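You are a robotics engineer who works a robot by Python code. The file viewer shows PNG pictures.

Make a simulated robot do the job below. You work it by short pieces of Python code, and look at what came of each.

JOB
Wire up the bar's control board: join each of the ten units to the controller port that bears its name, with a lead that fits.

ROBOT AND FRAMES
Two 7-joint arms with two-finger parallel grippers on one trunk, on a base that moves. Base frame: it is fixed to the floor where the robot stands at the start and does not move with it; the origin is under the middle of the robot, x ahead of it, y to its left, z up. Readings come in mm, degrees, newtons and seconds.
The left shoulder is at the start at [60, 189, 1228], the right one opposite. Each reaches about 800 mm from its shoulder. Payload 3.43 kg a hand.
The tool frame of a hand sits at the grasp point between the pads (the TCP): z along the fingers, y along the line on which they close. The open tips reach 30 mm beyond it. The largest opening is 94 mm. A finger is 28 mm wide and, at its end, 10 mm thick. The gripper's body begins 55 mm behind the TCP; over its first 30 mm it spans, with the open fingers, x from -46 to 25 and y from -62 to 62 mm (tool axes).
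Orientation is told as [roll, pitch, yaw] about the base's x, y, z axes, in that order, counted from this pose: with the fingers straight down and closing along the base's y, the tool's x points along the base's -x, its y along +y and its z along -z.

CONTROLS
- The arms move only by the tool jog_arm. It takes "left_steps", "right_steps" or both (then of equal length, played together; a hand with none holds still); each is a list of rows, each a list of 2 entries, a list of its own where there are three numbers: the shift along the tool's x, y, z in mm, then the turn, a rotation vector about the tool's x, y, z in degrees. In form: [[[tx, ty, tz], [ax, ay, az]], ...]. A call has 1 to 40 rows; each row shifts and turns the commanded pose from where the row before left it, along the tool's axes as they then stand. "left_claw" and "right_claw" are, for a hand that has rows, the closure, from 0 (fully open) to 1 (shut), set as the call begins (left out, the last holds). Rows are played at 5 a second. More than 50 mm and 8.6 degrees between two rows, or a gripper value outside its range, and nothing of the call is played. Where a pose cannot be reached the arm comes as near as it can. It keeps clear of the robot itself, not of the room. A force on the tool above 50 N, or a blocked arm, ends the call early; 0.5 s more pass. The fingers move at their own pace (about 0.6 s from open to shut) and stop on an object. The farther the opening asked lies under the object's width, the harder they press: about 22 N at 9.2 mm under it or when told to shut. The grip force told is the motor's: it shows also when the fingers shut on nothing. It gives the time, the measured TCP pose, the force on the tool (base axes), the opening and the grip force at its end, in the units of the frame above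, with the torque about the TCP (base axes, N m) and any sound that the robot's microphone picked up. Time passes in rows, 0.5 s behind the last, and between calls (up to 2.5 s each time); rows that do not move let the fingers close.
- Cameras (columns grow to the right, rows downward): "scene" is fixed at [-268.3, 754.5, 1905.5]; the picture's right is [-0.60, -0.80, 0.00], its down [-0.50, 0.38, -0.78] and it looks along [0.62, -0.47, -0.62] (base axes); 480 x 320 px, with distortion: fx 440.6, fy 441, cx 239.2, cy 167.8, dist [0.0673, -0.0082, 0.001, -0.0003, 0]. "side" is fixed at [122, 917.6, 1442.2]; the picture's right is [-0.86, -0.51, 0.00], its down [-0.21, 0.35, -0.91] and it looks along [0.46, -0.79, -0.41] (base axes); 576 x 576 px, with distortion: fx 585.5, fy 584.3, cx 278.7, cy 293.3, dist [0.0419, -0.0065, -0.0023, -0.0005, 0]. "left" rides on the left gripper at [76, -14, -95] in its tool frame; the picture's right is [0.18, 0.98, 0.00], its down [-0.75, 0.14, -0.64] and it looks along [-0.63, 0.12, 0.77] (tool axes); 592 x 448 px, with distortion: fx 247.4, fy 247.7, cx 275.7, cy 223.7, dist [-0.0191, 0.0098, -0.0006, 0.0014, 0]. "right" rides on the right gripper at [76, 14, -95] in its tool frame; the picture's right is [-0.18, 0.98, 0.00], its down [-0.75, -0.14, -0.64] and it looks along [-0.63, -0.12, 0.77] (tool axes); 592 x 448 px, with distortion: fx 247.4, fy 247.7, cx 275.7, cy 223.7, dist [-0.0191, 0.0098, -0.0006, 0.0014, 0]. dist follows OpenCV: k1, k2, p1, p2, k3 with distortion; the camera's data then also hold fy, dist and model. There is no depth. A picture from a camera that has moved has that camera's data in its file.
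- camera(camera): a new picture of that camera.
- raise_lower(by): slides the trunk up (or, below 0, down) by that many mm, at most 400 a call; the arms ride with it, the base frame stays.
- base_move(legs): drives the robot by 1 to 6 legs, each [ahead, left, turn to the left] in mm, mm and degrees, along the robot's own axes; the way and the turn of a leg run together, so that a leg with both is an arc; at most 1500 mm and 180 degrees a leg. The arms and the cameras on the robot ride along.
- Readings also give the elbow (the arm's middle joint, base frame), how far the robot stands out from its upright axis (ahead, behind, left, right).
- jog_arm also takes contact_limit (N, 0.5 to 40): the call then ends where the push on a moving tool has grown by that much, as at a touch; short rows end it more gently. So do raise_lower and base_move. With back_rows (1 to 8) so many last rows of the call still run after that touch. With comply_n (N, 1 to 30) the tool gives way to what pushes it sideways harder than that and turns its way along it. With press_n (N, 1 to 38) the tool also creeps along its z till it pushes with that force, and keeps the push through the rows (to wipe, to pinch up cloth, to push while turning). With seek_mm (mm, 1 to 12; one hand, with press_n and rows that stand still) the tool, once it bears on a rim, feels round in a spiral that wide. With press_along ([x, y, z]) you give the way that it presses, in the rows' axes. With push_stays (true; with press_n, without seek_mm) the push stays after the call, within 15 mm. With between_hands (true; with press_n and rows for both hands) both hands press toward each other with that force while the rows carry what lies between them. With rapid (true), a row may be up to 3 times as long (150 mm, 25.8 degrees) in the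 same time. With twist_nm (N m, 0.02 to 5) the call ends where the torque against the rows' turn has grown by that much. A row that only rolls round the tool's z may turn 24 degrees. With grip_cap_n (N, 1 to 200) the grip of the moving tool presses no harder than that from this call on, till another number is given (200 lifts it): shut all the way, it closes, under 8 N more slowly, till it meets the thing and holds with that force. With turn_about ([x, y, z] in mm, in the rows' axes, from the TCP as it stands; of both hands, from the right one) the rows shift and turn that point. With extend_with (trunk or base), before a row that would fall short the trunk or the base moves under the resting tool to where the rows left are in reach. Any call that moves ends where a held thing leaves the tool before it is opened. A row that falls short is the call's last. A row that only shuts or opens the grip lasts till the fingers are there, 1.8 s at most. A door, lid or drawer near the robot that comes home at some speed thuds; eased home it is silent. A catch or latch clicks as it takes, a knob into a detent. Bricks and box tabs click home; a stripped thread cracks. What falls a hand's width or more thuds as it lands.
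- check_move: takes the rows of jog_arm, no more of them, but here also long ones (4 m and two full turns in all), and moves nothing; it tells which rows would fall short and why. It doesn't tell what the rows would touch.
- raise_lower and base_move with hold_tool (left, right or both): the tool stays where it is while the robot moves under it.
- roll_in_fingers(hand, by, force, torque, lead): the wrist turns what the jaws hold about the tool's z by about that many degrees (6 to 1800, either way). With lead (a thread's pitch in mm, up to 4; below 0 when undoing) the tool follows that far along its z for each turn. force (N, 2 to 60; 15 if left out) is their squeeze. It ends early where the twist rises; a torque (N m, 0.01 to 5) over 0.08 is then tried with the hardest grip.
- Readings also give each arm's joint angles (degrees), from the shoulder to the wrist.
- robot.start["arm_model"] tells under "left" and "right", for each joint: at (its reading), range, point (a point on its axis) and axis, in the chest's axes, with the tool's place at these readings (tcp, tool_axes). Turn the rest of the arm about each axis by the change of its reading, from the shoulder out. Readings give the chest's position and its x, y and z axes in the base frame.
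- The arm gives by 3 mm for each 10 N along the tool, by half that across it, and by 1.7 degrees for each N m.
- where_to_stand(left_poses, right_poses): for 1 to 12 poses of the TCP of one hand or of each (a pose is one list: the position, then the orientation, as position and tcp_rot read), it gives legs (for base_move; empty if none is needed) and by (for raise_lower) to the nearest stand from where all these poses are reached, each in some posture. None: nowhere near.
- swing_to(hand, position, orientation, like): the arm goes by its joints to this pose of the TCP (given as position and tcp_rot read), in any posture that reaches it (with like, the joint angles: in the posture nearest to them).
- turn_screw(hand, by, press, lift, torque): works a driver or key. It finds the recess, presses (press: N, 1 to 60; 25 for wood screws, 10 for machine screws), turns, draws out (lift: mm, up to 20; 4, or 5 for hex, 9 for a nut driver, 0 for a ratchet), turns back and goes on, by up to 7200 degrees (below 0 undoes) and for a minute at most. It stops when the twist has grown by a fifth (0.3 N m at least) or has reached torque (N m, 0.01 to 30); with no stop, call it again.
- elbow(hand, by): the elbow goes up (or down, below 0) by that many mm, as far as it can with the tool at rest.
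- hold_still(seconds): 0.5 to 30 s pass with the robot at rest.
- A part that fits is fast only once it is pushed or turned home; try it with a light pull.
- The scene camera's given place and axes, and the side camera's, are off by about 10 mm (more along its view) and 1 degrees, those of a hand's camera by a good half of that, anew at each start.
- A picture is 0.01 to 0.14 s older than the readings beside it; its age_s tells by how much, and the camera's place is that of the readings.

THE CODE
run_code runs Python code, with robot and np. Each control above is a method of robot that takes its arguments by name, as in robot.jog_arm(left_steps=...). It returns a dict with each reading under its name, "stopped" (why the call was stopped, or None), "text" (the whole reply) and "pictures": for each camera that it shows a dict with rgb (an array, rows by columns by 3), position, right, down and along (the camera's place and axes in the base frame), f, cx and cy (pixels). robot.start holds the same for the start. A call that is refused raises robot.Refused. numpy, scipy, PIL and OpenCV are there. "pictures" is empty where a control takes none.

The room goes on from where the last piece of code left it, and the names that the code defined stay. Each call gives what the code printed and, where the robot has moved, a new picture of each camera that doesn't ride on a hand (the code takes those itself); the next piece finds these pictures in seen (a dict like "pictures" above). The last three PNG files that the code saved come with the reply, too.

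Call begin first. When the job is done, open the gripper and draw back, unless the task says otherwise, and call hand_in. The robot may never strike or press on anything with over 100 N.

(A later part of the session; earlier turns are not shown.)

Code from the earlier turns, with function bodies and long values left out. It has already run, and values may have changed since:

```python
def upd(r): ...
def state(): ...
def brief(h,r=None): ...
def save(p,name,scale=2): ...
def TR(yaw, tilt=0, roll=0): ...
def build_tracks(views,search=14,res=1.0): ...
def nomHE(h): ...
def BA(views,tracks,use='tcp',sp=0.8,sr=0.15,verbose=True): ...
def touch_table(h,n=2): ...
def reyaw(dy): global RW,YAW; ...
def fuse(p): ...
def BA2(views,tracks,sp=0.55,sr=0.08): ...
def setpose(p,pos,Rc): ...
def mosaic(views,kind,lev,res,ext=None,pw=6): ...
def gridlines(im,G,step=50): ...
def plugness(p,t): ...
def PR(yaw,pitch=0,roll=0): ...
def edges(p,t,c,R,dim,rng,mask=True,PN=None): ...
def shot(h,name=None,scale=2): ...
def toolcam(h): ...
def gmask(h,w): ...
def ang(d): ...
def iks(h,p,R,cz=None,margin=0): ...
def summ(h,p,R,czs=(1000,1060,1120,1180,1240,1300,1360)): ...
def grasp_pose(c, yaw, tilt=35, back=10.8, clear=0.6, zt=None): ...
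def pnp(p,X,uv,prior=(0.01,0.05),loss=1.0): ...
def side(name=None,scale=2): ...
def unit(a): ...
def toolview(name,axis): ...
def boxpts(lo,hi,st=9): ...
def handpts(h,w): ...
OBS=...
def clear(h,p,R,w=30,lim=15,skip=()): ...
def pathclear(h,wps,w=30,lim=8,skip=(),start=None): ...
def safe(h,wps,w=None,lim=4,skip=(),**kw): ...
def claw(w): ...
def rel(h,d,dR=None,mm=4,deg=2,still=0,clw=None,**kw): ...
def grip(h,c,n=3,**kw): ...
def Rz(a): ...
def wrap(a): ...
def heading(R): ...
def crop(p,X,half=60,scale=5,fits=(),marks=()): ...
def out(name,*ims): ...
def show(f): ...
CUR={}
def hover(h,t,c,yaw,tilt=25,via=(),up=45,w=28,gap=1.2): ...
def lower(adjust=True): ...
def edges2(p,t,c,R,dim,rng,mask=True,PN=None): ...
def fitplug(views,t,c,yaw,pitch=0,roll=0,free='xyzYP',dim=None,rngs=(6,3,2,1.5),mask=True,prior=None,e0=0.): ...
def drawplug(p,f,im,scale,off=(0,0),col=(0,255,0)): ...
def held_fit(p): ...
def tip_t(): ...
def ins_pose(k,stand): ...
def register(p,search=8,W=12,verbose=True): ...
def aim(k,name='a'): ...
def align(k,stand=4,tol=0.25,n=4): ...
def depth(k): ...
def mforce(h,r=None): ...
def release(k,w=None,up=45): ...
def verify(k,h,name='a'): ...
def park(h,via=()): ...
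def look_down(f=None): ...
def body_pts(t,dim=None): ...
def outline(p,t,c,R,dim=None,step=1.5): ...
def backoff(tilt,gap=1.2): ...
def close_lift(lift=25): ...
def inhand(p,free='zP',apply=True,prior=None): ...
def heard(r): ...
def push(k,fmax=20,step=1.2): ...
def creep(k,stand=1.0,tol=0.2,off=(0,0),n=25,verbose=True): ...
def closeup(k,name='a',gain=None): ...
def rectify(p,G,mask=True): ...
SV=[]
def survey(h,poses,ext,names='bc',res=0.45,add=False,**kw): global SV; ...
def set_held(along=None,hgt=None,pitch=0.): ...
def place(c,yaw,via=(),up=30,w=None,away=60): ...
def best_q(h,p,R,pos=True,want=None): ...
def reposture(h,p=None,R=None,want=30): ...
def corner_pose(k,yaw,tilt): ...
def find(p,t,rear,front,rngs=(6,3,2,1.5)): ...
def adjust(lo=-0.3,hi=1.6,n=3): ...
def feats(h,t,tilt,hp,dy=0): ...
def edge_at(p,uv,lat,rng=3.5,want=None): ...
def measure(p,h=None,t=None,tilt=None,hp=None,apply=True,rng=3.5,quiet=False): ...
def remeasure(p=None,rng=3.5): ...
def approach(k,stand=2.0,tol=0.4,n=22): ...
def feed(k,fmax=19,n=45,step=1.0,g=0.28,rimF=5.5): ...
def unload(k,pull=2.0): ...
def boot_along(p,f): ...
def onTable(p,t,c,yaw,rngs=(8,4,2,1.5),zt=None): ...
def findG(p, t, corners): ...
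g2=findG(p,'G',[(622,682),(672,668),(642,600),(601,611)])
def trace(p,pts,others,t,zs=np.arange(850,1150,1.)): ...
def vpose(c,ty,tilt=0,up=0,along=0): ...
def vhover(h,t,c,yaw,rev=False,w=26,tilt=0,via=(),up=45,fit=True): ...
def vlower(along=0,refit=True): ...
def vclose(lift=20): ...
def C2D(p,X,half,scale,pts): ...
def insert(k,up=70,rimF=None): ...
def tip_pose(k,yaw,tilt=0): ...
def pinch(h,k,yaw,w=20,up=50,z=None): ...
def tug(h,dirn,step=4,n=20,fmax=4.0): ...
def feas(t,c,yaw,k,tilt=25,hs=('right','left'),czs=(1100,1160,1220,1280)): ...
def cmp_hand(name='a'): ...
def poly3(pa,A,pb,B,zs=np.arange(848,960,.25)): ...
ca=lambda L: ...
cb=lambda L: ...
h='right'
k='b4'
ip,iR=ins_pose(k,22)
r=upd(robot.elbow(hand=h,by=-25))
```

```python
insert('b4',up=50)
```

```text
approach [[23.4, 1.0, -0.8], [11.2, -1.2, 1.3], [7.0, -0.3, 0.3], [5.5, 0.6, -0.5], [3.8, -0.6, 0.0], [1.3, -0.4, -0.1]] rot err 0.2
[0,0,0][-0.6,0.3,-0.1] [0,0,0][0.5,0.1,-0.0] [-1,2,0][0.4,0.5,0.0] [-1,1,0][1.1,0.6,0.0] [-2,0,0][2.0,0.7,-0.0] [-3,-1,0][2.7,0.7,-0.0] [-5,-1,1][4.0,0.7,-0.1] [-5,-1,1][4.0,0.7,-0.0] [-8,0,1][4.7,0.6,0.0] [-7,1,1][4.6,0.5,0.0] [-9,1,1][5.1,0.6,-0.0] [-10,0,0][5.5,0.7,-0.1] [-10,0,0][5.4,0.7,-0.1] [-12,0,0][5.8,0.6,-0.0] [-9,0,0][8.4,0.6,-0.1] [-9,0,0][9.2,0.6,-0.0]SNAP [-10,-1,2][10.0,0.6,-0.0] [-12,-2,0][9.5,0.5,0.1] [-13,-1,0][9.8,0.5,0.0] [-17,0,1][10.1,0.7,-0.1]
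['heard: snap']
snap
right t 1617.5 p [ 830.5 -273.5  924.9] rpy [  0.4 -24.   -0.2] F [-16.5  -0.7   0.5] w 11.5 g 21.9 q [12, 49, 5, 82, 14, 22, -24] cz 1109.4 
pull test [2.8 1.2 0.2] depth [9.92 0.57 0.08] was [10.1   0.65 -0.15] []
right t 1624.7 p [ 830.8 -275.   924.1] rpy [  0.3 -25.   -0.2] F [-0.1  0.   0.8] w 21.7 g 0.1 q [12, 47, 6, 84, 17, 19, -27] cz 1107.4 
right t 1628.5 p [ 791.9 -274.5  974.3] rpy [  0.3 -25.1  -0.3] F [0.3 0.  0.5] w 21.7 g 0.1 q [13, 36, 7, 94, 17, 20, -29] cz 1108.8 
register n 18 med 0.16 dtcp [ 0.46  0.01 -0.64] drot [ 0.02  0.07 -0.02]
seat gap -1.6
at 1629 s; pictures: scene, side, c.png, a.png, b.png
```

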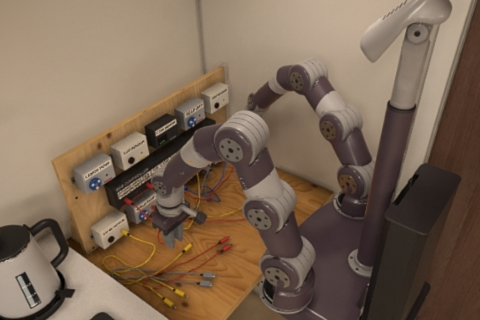

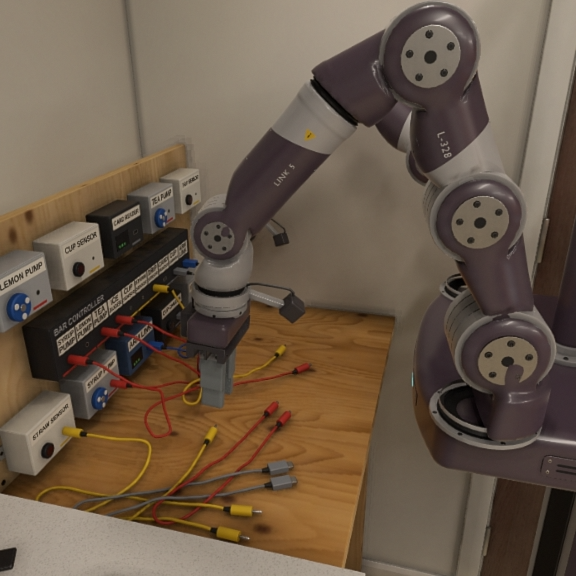

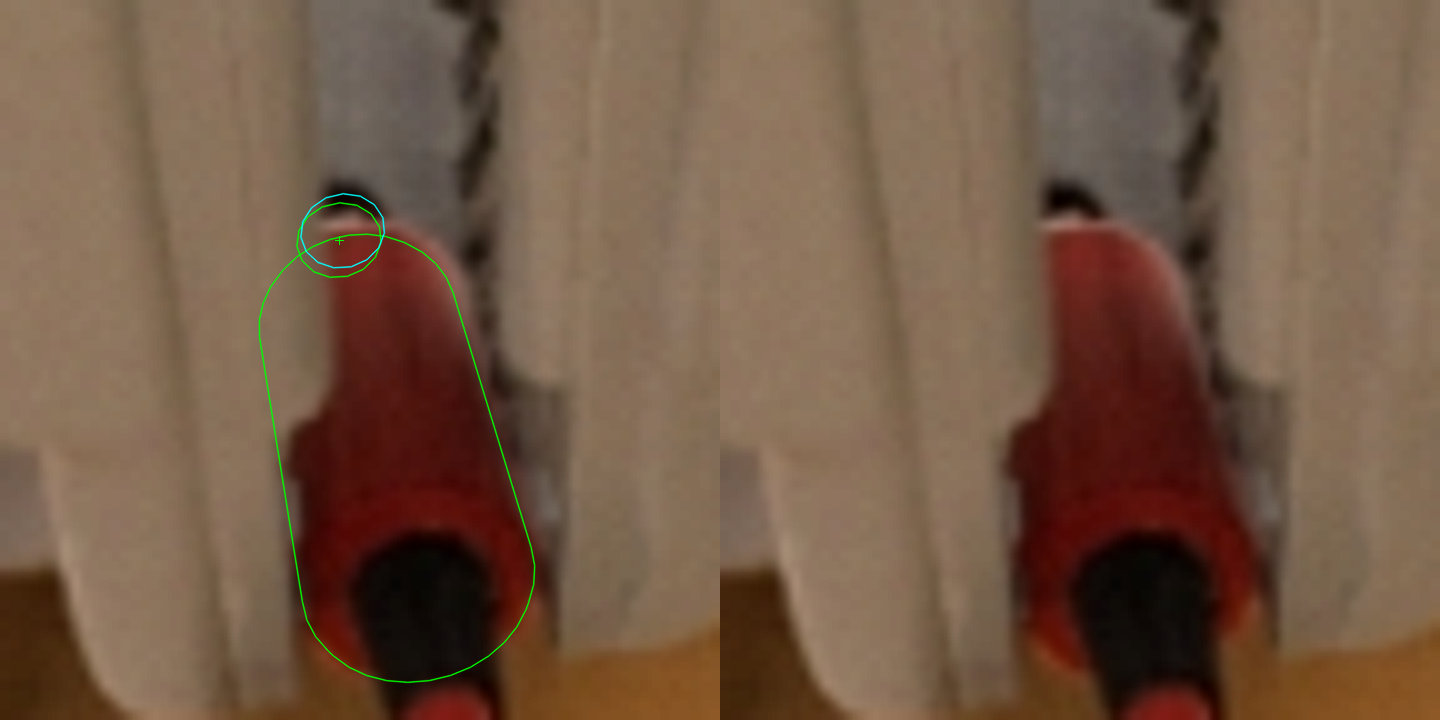

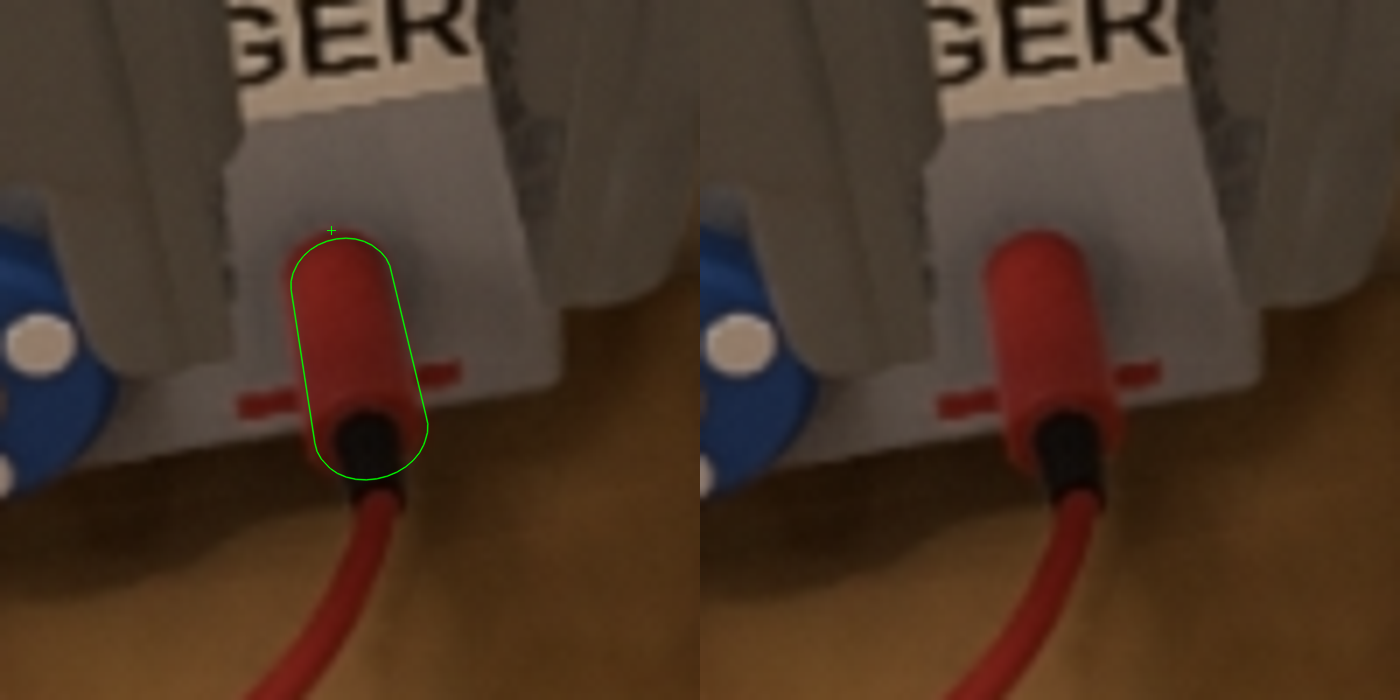

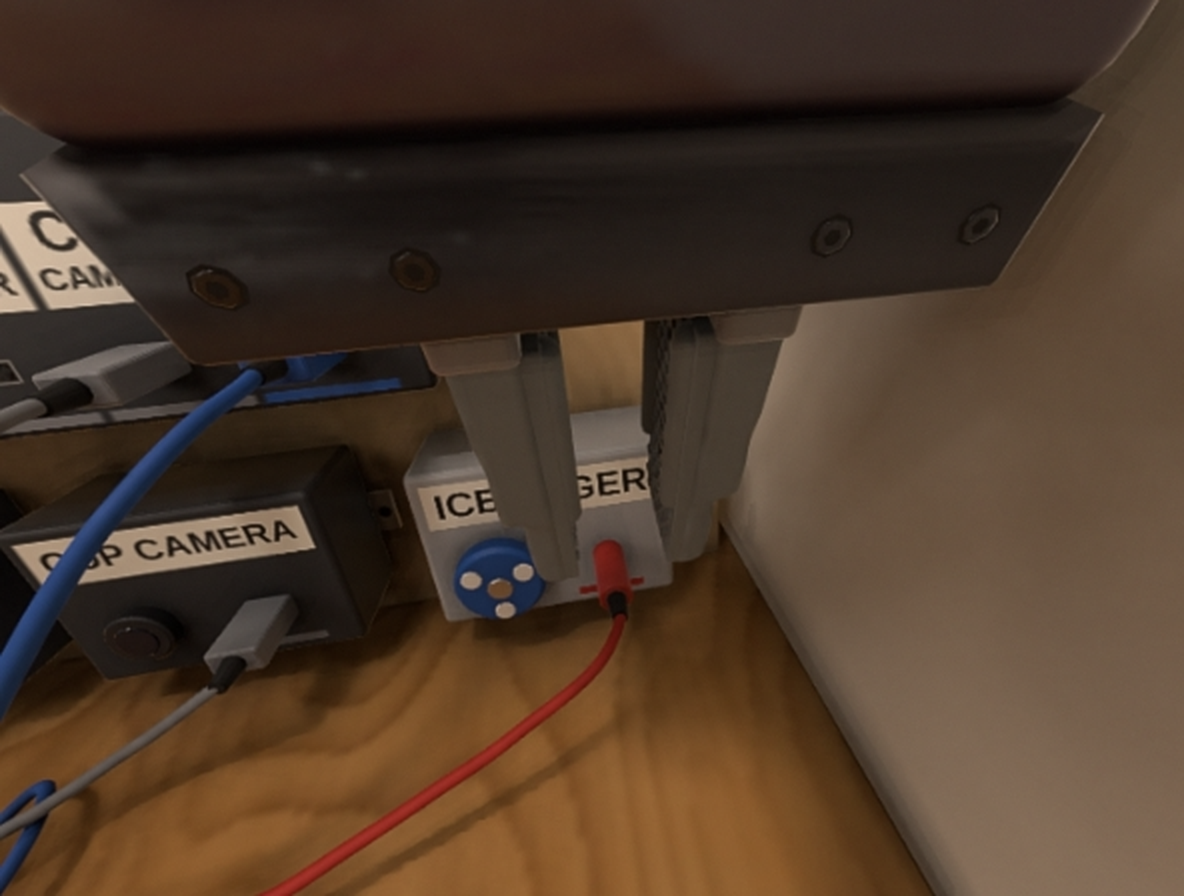

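```python
safe('right',[((760,-262,1040),TR(0,15))]);safe('right',[((620,-230,1050),TR(0,5))])
upd(robot.raise_lower(by=90));state();brief('right')
survey('left',[((600,230,1040),TR(0,0)),((690,250,1040),TR(0,5)),((735,270,1040),TR(10,12))],(480,880,20,390),names='bc')
```

```text
right t 1630.0 p [ 760.4 -262.5 1040. ] rpy [ -0.2 -15.3  -0.2] F [0.1 0.1 0.3] w 21.7 g 0.0 q [12, 30, 1, 93, 4, 40, -15] cz 1108.8 
right t 1631.5 p [ 620.  -229.5 1051.5] rpy [-0.  -5.   0.2] F [ 0.6 -0.7 -0.8] w 21.7 g 0.1 q [10, 10, 5, 116, 1, 44, -11] cz 1108.3 
right t 1633.6 p [ 621.1 -230.5 1142.3] rpy [ 0.  -4.7  0.1] F [ 0.  -0.7  0.4] w 21.7 g 0.1 q [10, 11, 3, 118, 1, 44, -11] cz 1199.3 
[640, 641, 642]
left t 1638.7 p [ 736.8  271.6 1041.2] rpy [  0.2 -12.    9.8] F [-0.5 -0.8  0.1] w 94.0 g 0.0 q [8, 39, -3, 105, -1, 26, 3] cz 1199.3
at 1639 s; pictures: scene, side, b.png, c.png, a.png
```

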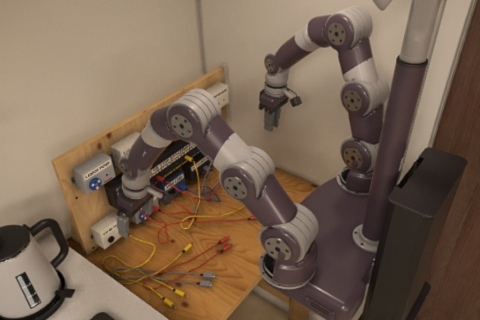

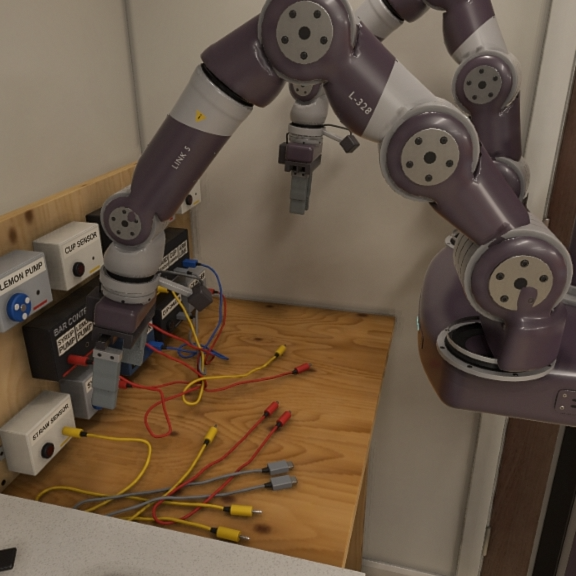

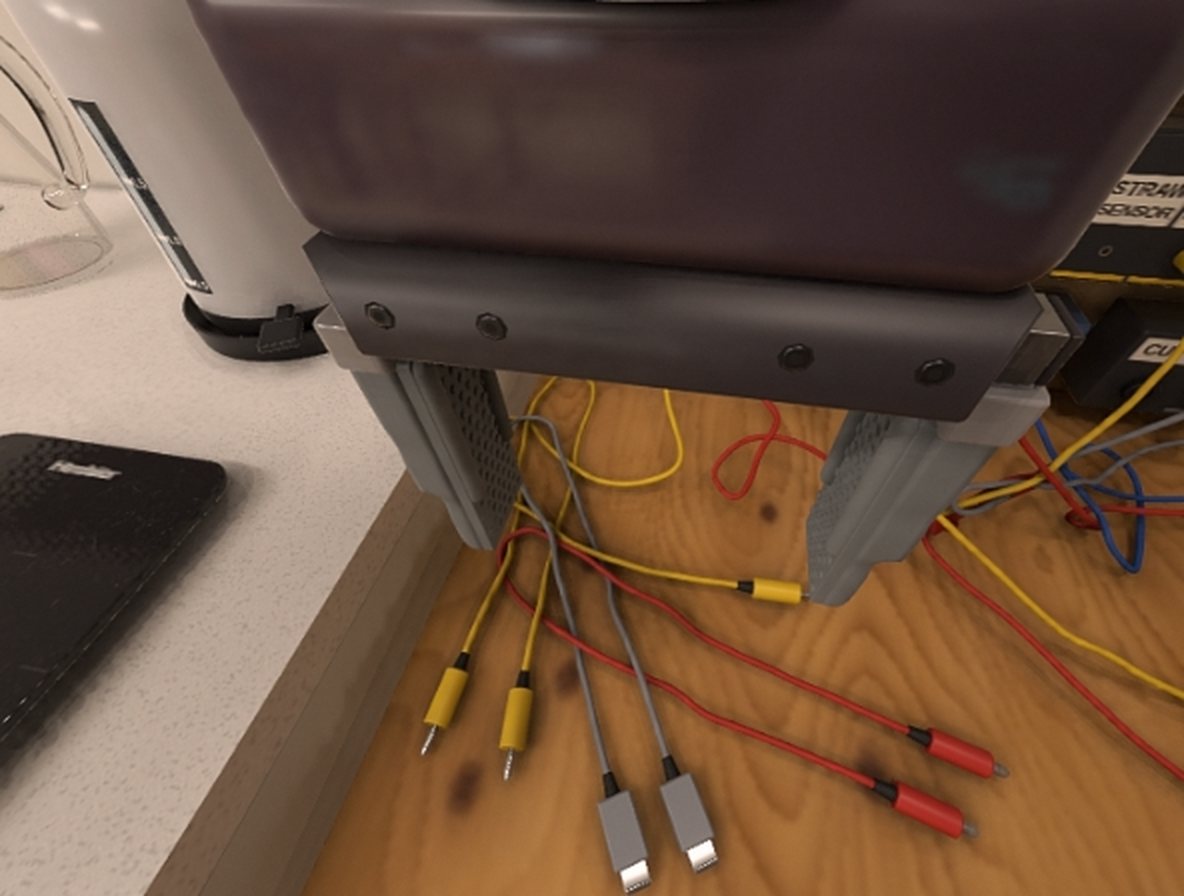

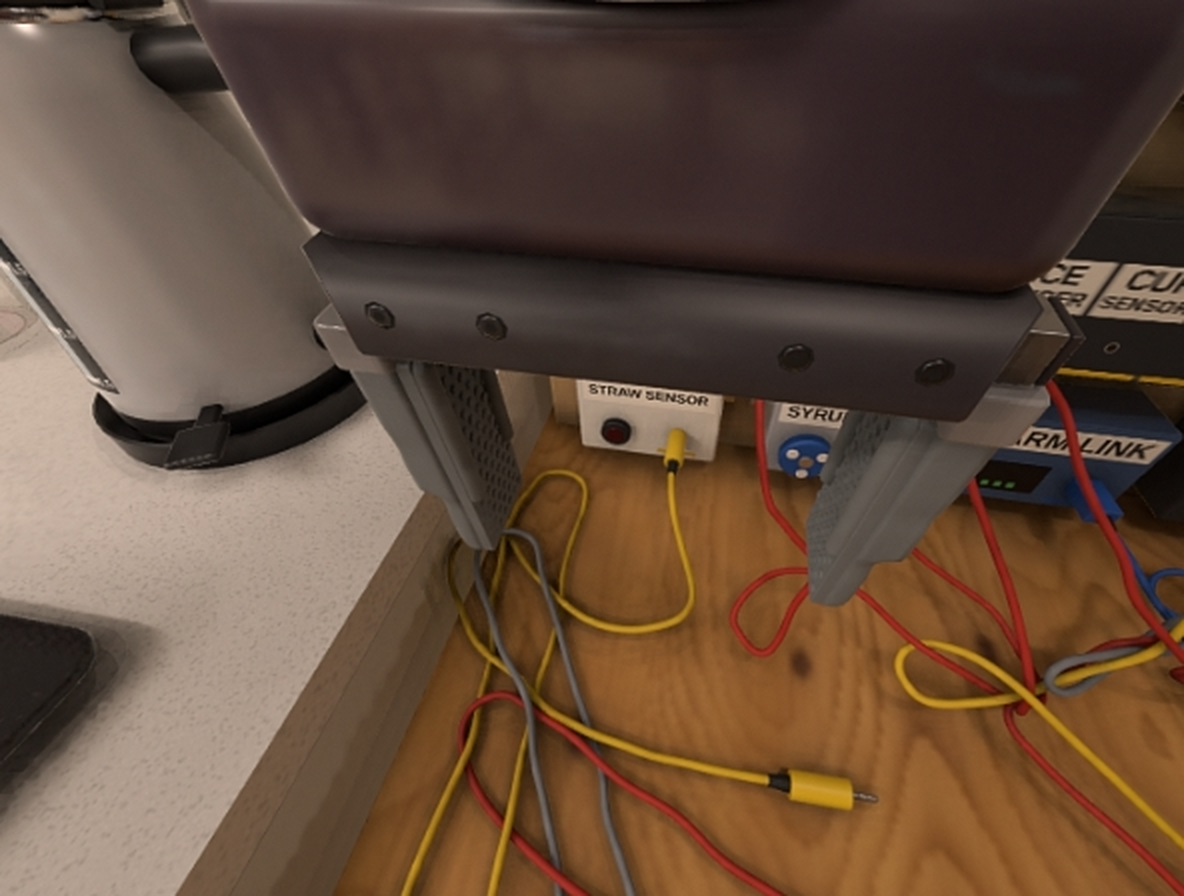

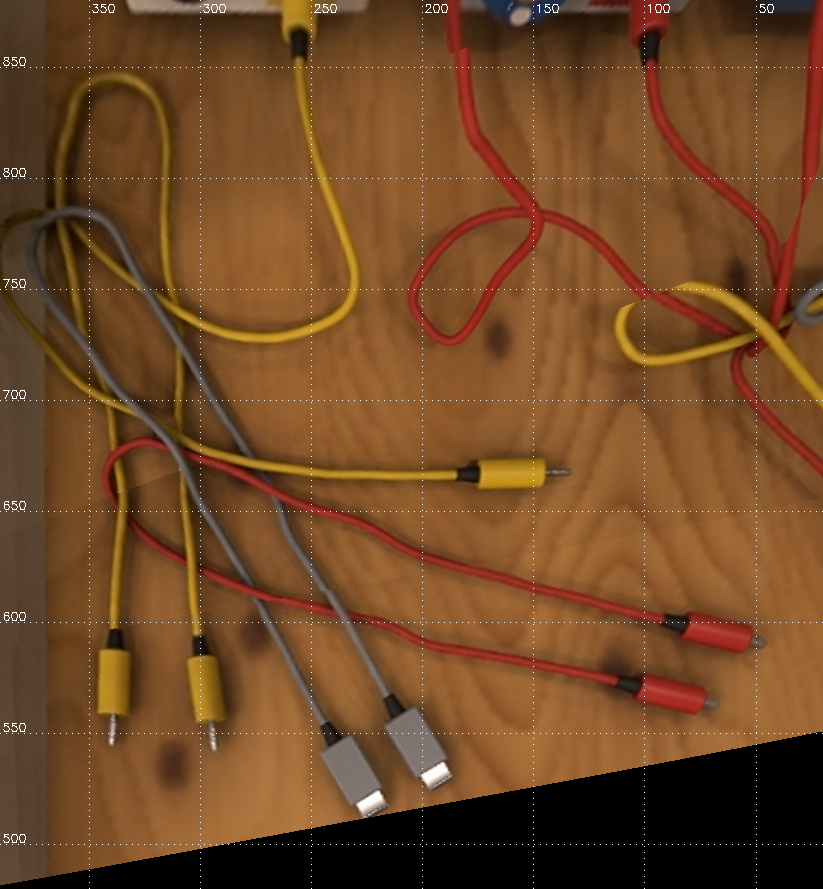

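```python
def bright(im,g=1.7): return (im.astype(float)*g).clip(0,255).astype(np.uint8)
out('a',bright(crop(SV[2],[745,335,853],62,8)),bright(crop(SV[1],[745,335,853],62,8)))
out('b',bright(crop(SV[1],[660,305,853],62,8)),bright(crop(SV[0],[640,290,853],62,8)))
```

```text
at 1639 s; pictures: a.png, b.png
```

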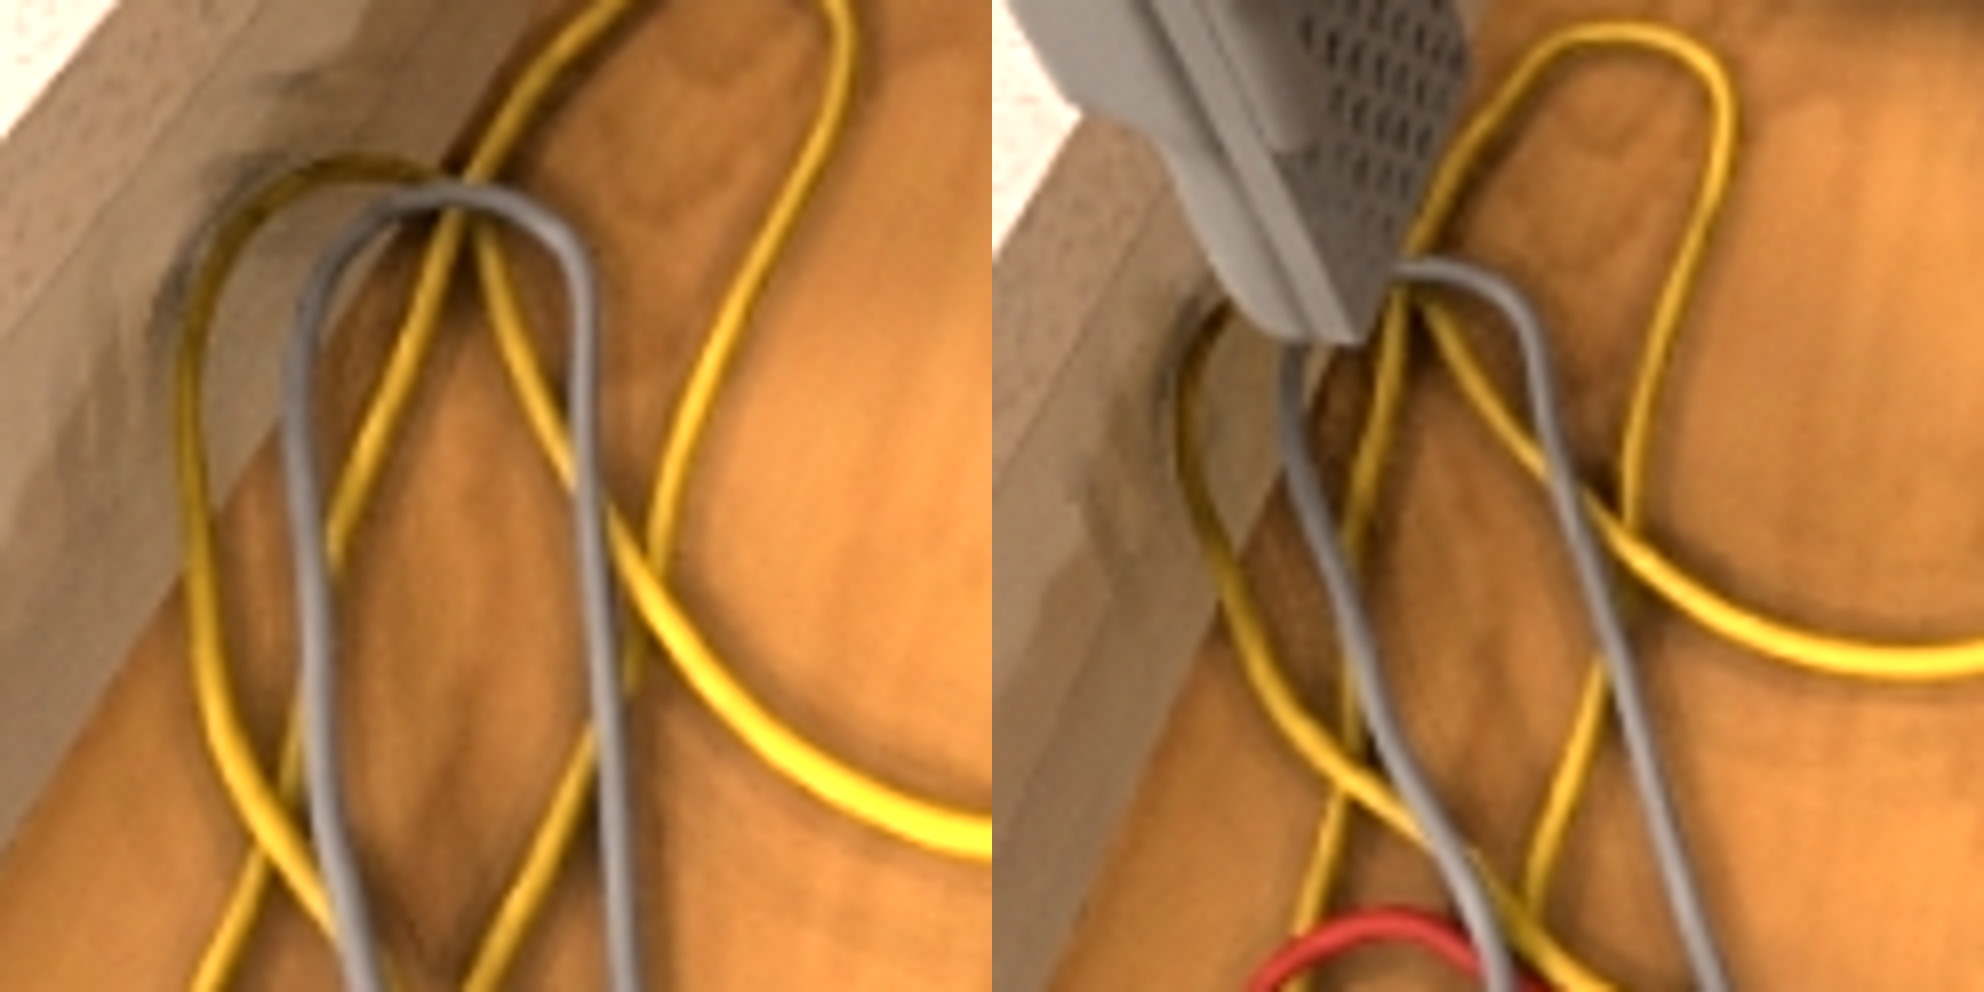

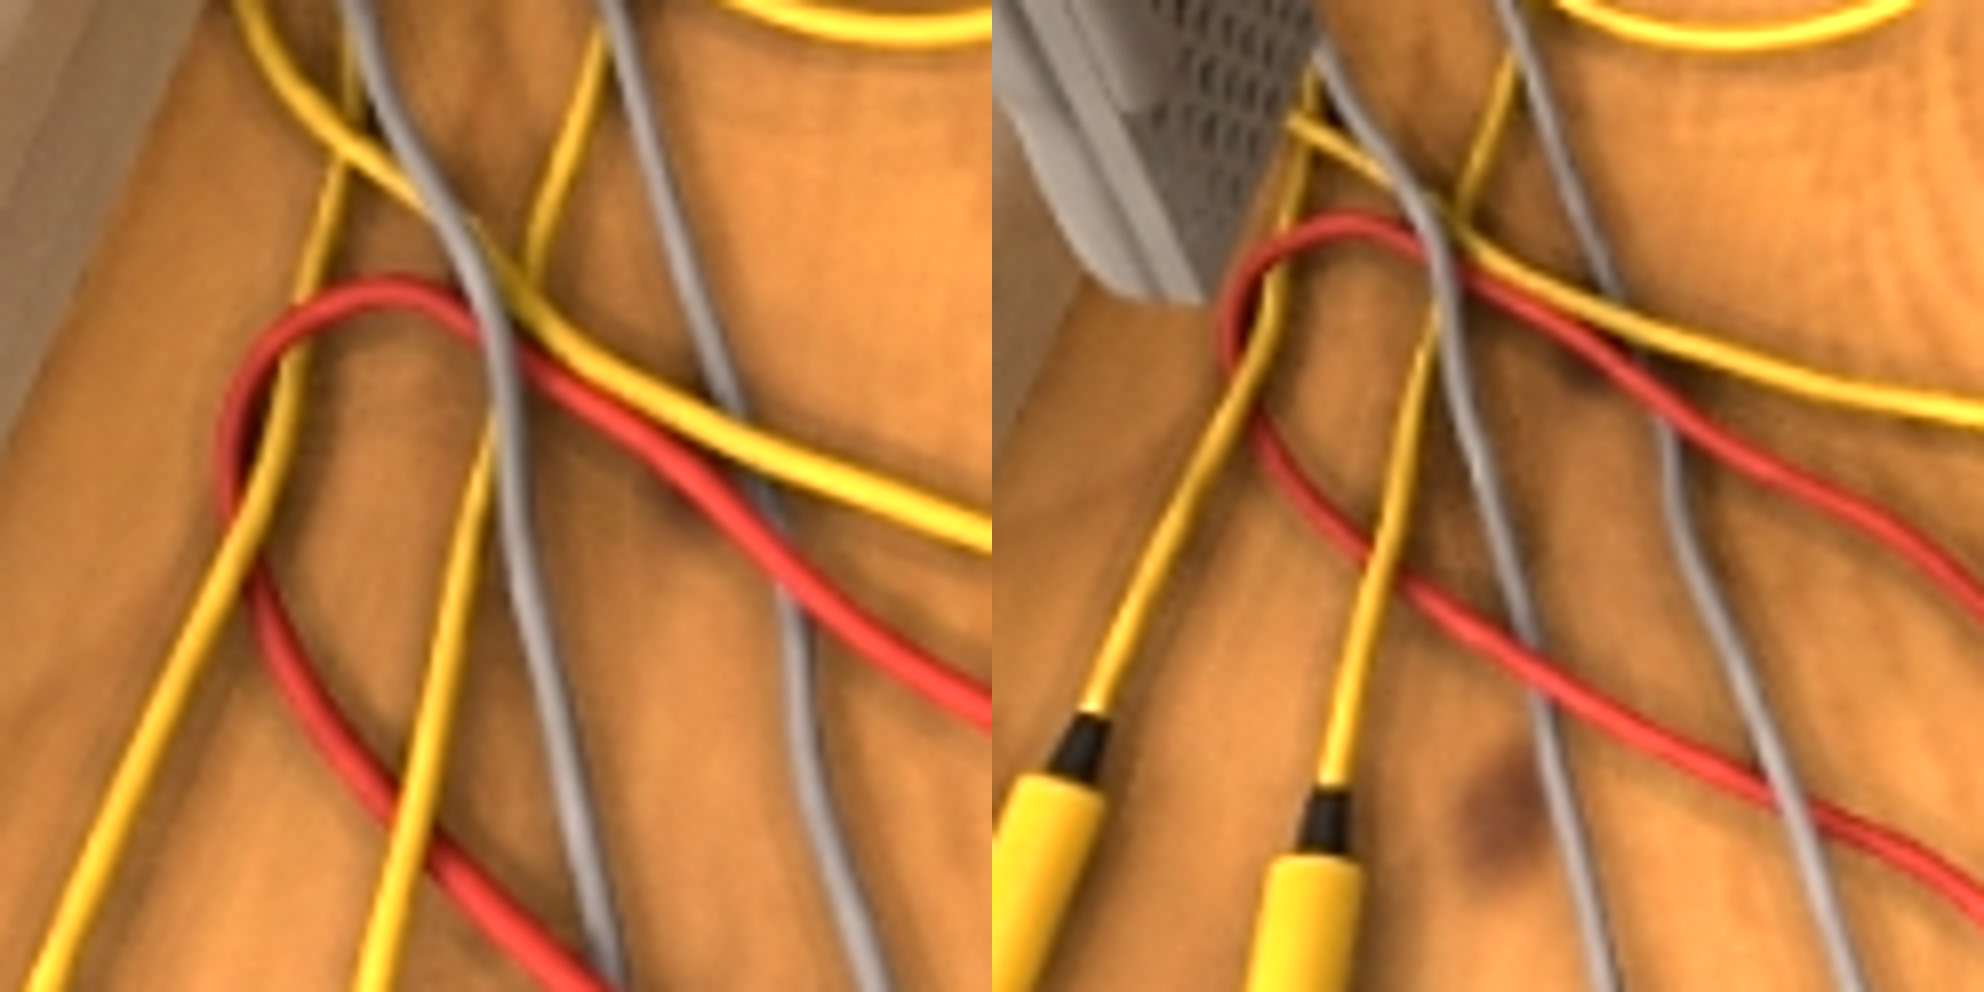

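```python
p=SV[0]
gr=findG(p,'G',[(659,782),(690,771),(715,833),(684,845)]);gl=findG(p,'G',[(598,800),(630,789),(648,855),(616,866)])
ran=find(p,'R',(897,795),(961,825));raf=find(p,'R',(931,741),(993,766));yb=find(p,'Y',(753,589),(800,593));yal=find(p,'Y',(456,670),(436,726));yar=find(p,'Y',(521,690),(512,749))
feas('G',gl['c'],gl['yaw'],'c7',tilt=30);feas('R',ran['c'],ran['yaw'],'c1',tilt=25,hs=('left',))
CUR['name']='GAr'
f=hover('left','G',gr['c'],gr['yaw'],25,via=[((640,200,1040),TR(-20,5)),((580,190,1020),TR(-100,20))],w=22,up=45)
```

```text
guess [547.3 203.2 859.8] -146.6 26.330534335505583 c [545.8 203.1 855.1] yaw -148.0 pitch 0.0 rms 0.26 n [(640, 0.83)]
guess [534.5 231.7 859.8] -149.9 26.091709252772326 c [533.2 232.1 855.1] yaw -149.3 pitch 0.0 rms 0.23 n [(640, 0.83)]
guess [567.3  88.8 856.2] -103 c [567.9  90.2 856.2] yaw -104.9 pitch 0.0 rms 0.45 n [(640, 0.9)]
guess [594.8  67.6 856.2] -102 c [595.6  69.3 856.2] yaw -103.9 pitch 0.0 rms 0.40 n [(640, 0.91)]
guess [666.9 160.5 856.2] -85 c [667.3 160.5 856.2] yaw -88.7 pitch 0.0 rms 0.35 n [(640, 0.71)]
guess [572.3 338.1 856.2] -178 c [572.9 338.1 856.2] yaw -181.7 pitch 0.0 rms 0.21 n [(640, 0.81)]
guess [569.3 296.5 856.2] -171 c [569.7 296.9 856.2] yaw -171.4 pitch 0.0 rms 0.45 n [(640, 0.84)]
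right grasp  | 1100: - | 1160: - | 1220: - | 1280: - []
right c7  | 1100: q6 24..49 q5 -7 q7 13 | 1160: q6 15..42 q5 -9 q7 16 | 1220: q6 7..34 q5 -13 q7 20 | 1280: q6 4..27 q5 -18 q7 25 [(1.4, 'finger', 'ctrl'), (3.9, 'block', 'disct3')]
left grasp  | 1100: - | 1160: - | 1220: - | 1280: - []
left c7  | 1100: q6 47..51 q5 -21 q7 45 | 1160: q6 39..51 q5 -23 q7 47 | 1220: q6 33..48 q5 -25 q7 50 | 1280: q6 28..43 q5 -29 q7 55 [(1.4, 'finger', 'ctrl'), (3.9, 'block', 'disct3')]
left grasp  | 1100: q6 29..47 q5 42 q7 -138 | 1160: q6 26..40 q5 50 q7 -147 | 1220: q6 26..36 q5 53 q7 -152 | 1280: q6 24..33 q5 58 q7 -154 []
left c1  | 1100: q6 32..51 q5 -2 q7 6 | 1160: q6 23..48 q5 -3 q7 6 | 1220: q6 15..41 q5 -3 q7 7 | 1280: q6 8..33 q5 -5 q7 9 [(1.4, 'finger', 'ctrl'), (3.0, 'block', 'lenst1'), (10.4, 'block', 'ut1')]
clear [(1.1, 'finger', 'table')]
left t 1644.8 p [557.8 206.6 925.3] rpy [   0.3  -25.  -148.2] F [-0.  -0.9  0.1] w 21.6 g 0.1 q [8, 40, 21, 106, 17, 37, -172] cz 1203.0 
c [546.2 203.9 855.1] yaw -149.3 pitch 0.0 rms 0.26 n [(643, 0.61)]
at 1645 s; pictures: scene, side, a.png, b.png
```

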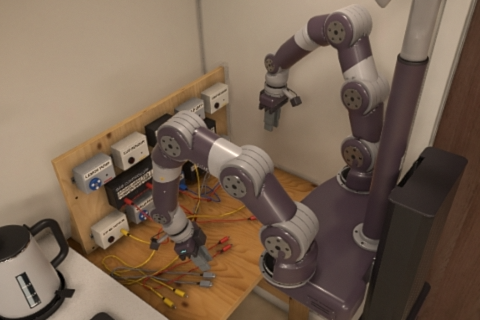

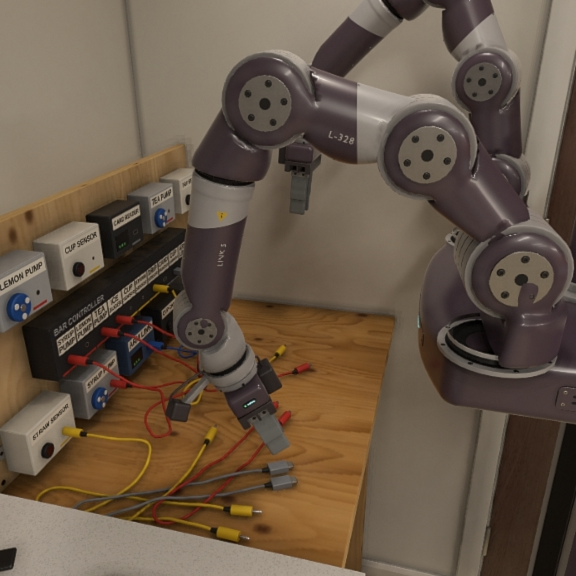

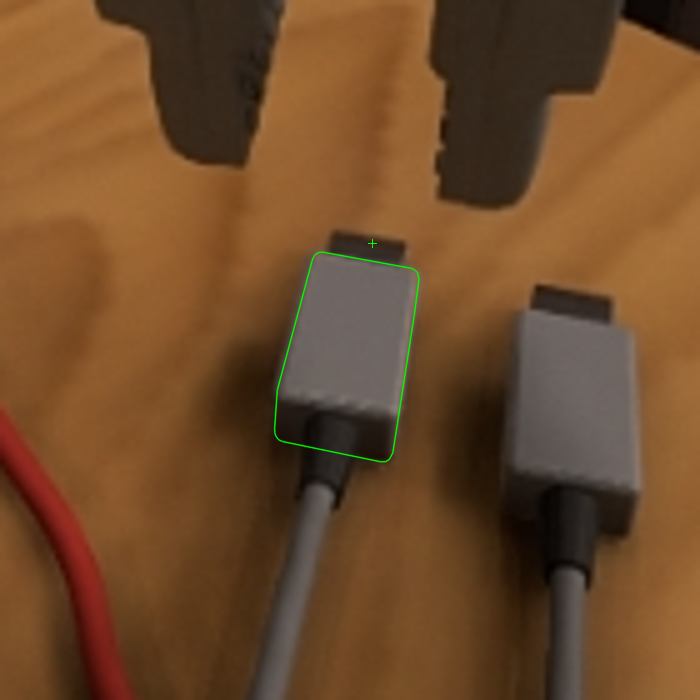

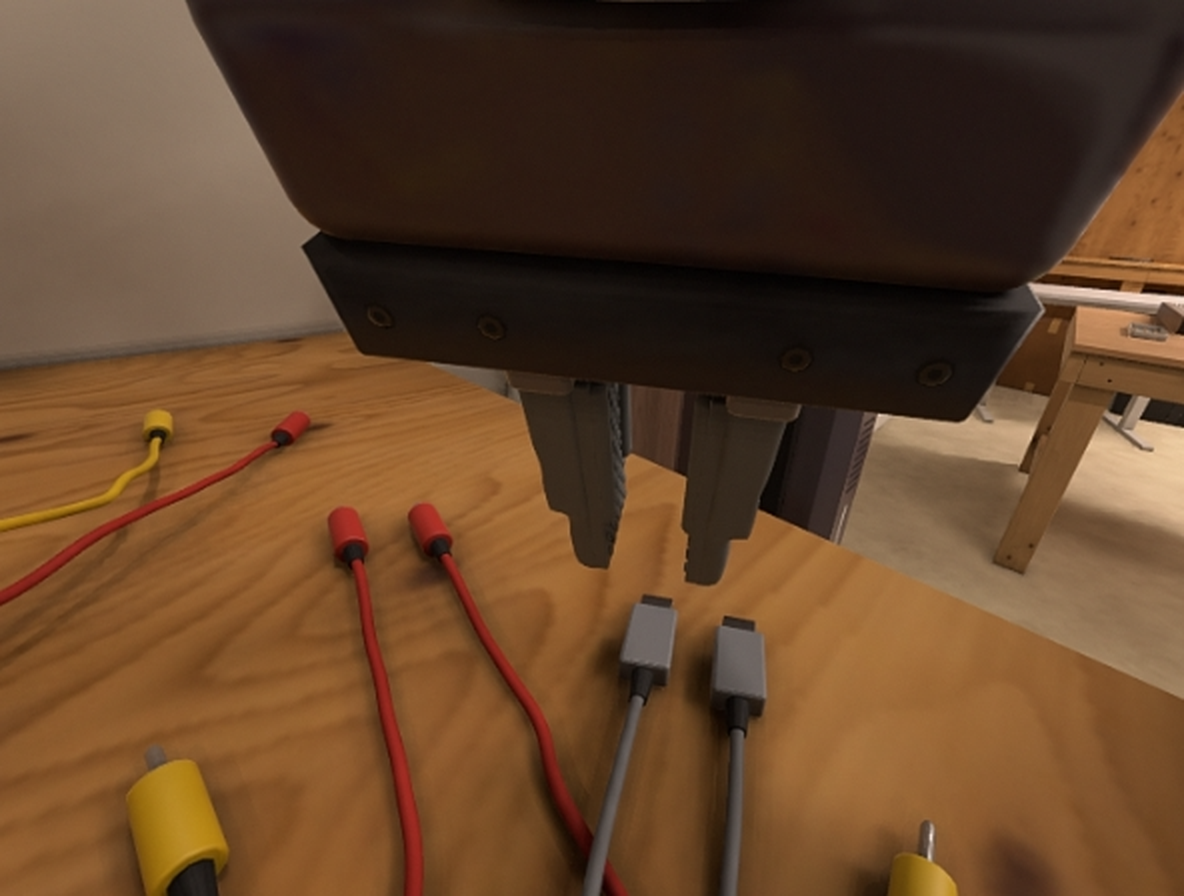

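```python
h='left';rel(h,[0,0,0],Rz(4));upd(robot.raise_lower(by=-80,hold_tool=h));state();brief(h)
gp,gR=grasp_pose(f['c'],-145,25,backoff(25,1.2),0);print(summ(h,gp,gR,(1100,1120,1160)))
safe(h,[(gp+[0,0,16],gR)]);state();p=shot(h);f=onTable(p,'G',f['c'],f['yaw']);print(show(f));out('a',crop(p,f['c'],60,6,[f]))
```

```text
left t 1648.5 p [557.3 207.4 928.1] rpy [   0.1  -25.  -144.2] F [-0.7  0.2 -0.5] w 21.6 g 0.1 q [9, 29, 18, 111, 16, 46, -166] cz 1125.3 
 | 1100: q6 41..51 q5 14 q7 -166 | 1120: q6 40..51 q5 14 q7 -166 | 1160: q6 40..51 q5 14 q7 -166
left t 1649.2 p [555.9 212.5 900. ] rpy [   0.1  -25.1 -144.6] F [ 0.1 -0.5  0.2] w 21.6 g 0.1 q [9, 32, 19, 110, 16, 42, -168] cz 1125.3 
c [544.3 204.  855.1] yaw -147.4 pitch 0.0 rms 0.45 n [(644, 0.51)]
at 1650 s; pictures: scene, side, a.png
```

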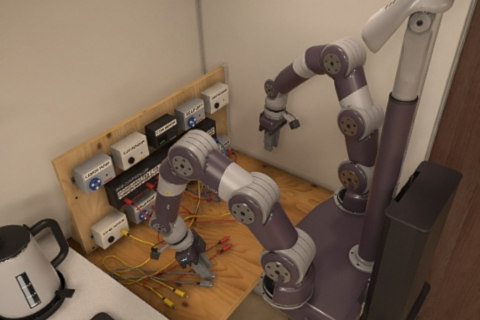

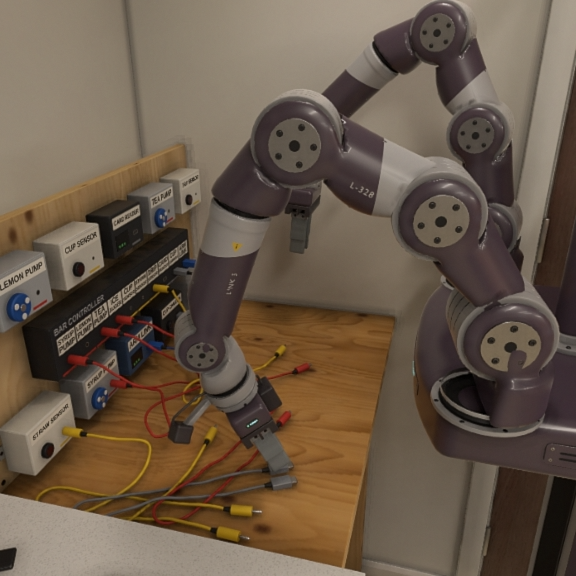

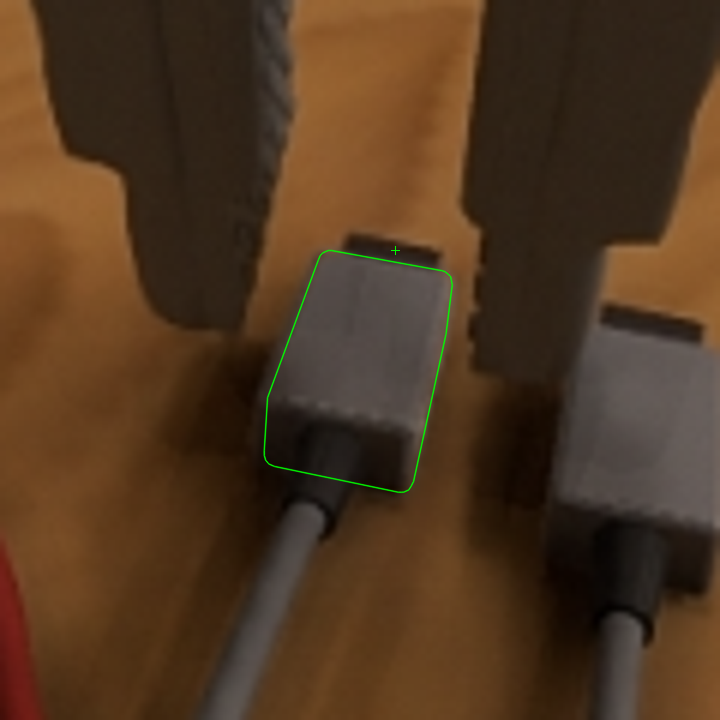

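```python
gp,gR=grasp_pose(f['c'],-145,25,backoff(25,1.2),0);d=gp-p['tp'];rel(h,[d[0],d[1],0])
r=rel(h,[0,0,d[2]+4],mm=3,contact_limit=3)
if not r['stopped']: r=rel(h,[0,0,-8],mm=0.7,contact_limit=2.5)
brief(h);state();CUR['f']=f;look_down(f);close_lift(22)
```

```text
left t 1651.6 p [554.2 211.1 892.1] rpy [   0.1  -25.  -144.6] F [-0.6  0.3  0.4] w 21.6 g 0.1 q [9, 33, 20, 109, 16, 41, -169] cz 1125.2 STOP: stopped in row 4 (left hand): the force on the tool changed by as much as was asked; the commanded pose now lies on the row's line, as far along as the tool got
corner z 9.0
NOT ON THE TABLE?
c [544.8 204.1 855.1] yaw -148.7 pitch 0.0 rms 0.26 n [(645, 0.39)]
plug middle from corner: along 12.4 (want 12.8) side 0.7 up -4.0 yaw diff -4.1
left t 1653.8 p [553.8 210.9 892.4] rpy [   0.   -25.  -144.6] F [-0.5  0.4  1.6] w 0.0 g 17.3 q [9, 33, 20, 109, 16, 41, -168] cz 1125.3 
Traceback (most recent call last):
  File "code177", line 4, in <module>
    brief(h);state();CUR['f']=f;look_down(f);close_lift(22)
                                             ~~~~~~~~~~^^^^
  File "code46", line 7, in close_lift
    if abs(ST['r'][h+'_width']-DIM[CUR['t']][1])>1.6: raise Fail('width')
                                                      ^^^^^^^^^^^^^^^^^^^
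Fail: width
at 1654 s; pictures: scene, side, a.png
```

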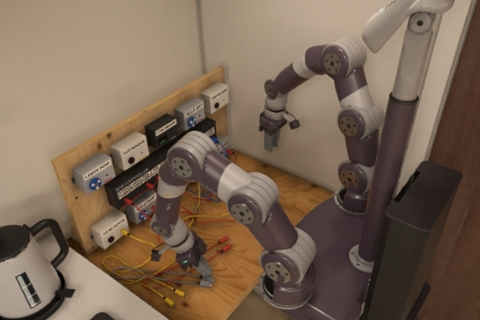

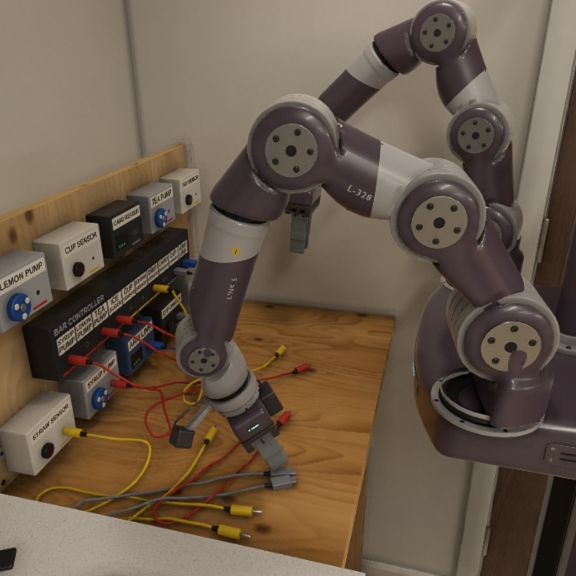

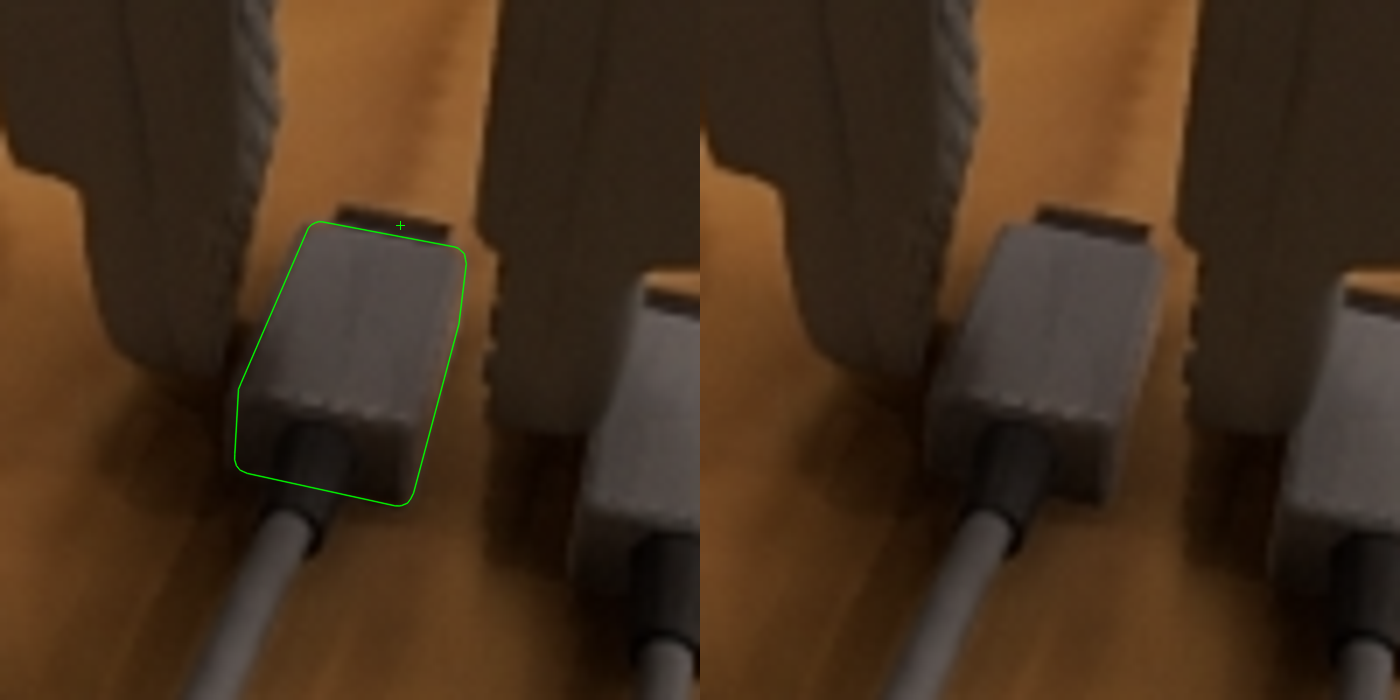

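```python
rel(h,[0,0,18],mm=3);grip(h,claw(24),5);state();brief(h);p=shot(h,'b');f=onTable(p,'G',f['c'],f['yaw']);print(show(f));g2=onTable(p,'G',gl['c'],gl['yaw']);print(show(g2));out('a',crop(p,f['c'],70,5,[f,g2]))
```

```text
left t 1657.3 p [555.1 210.8 910.7] rpy [   0.   -25.  -144.6] F [ 0.3  0.4 -0.6] w 23.7 g 0.0 q [9, 30, 19, 111, 16, 44, -168] cz 1125.3 
no fit
c [532.8 232.7 855.1] yaw -152.2 pitch 0.0 rms 0.52 n [(646, 0.49)]
Traceback (most recent call last):
  File "code178", line 1, in <module>
    rel(h,[0,0,18],mm=3);grip(h,claw(24),5);state();brief(h);p=shot(h,'b');f=onTable(p,'G',f['c'],f['yaw']);print(show(f));g2=onTable(p,'G',gl['c'],gl['yaw']);print(show(g2));out('a',crop(p,f['c'],70,5,[f,g2]))
                                                                                                                                                                                              ~^^^^^
TypeError: 'NoneType' object is not subscriptable
at 1657 s; pictures: scene, side, b.png
```

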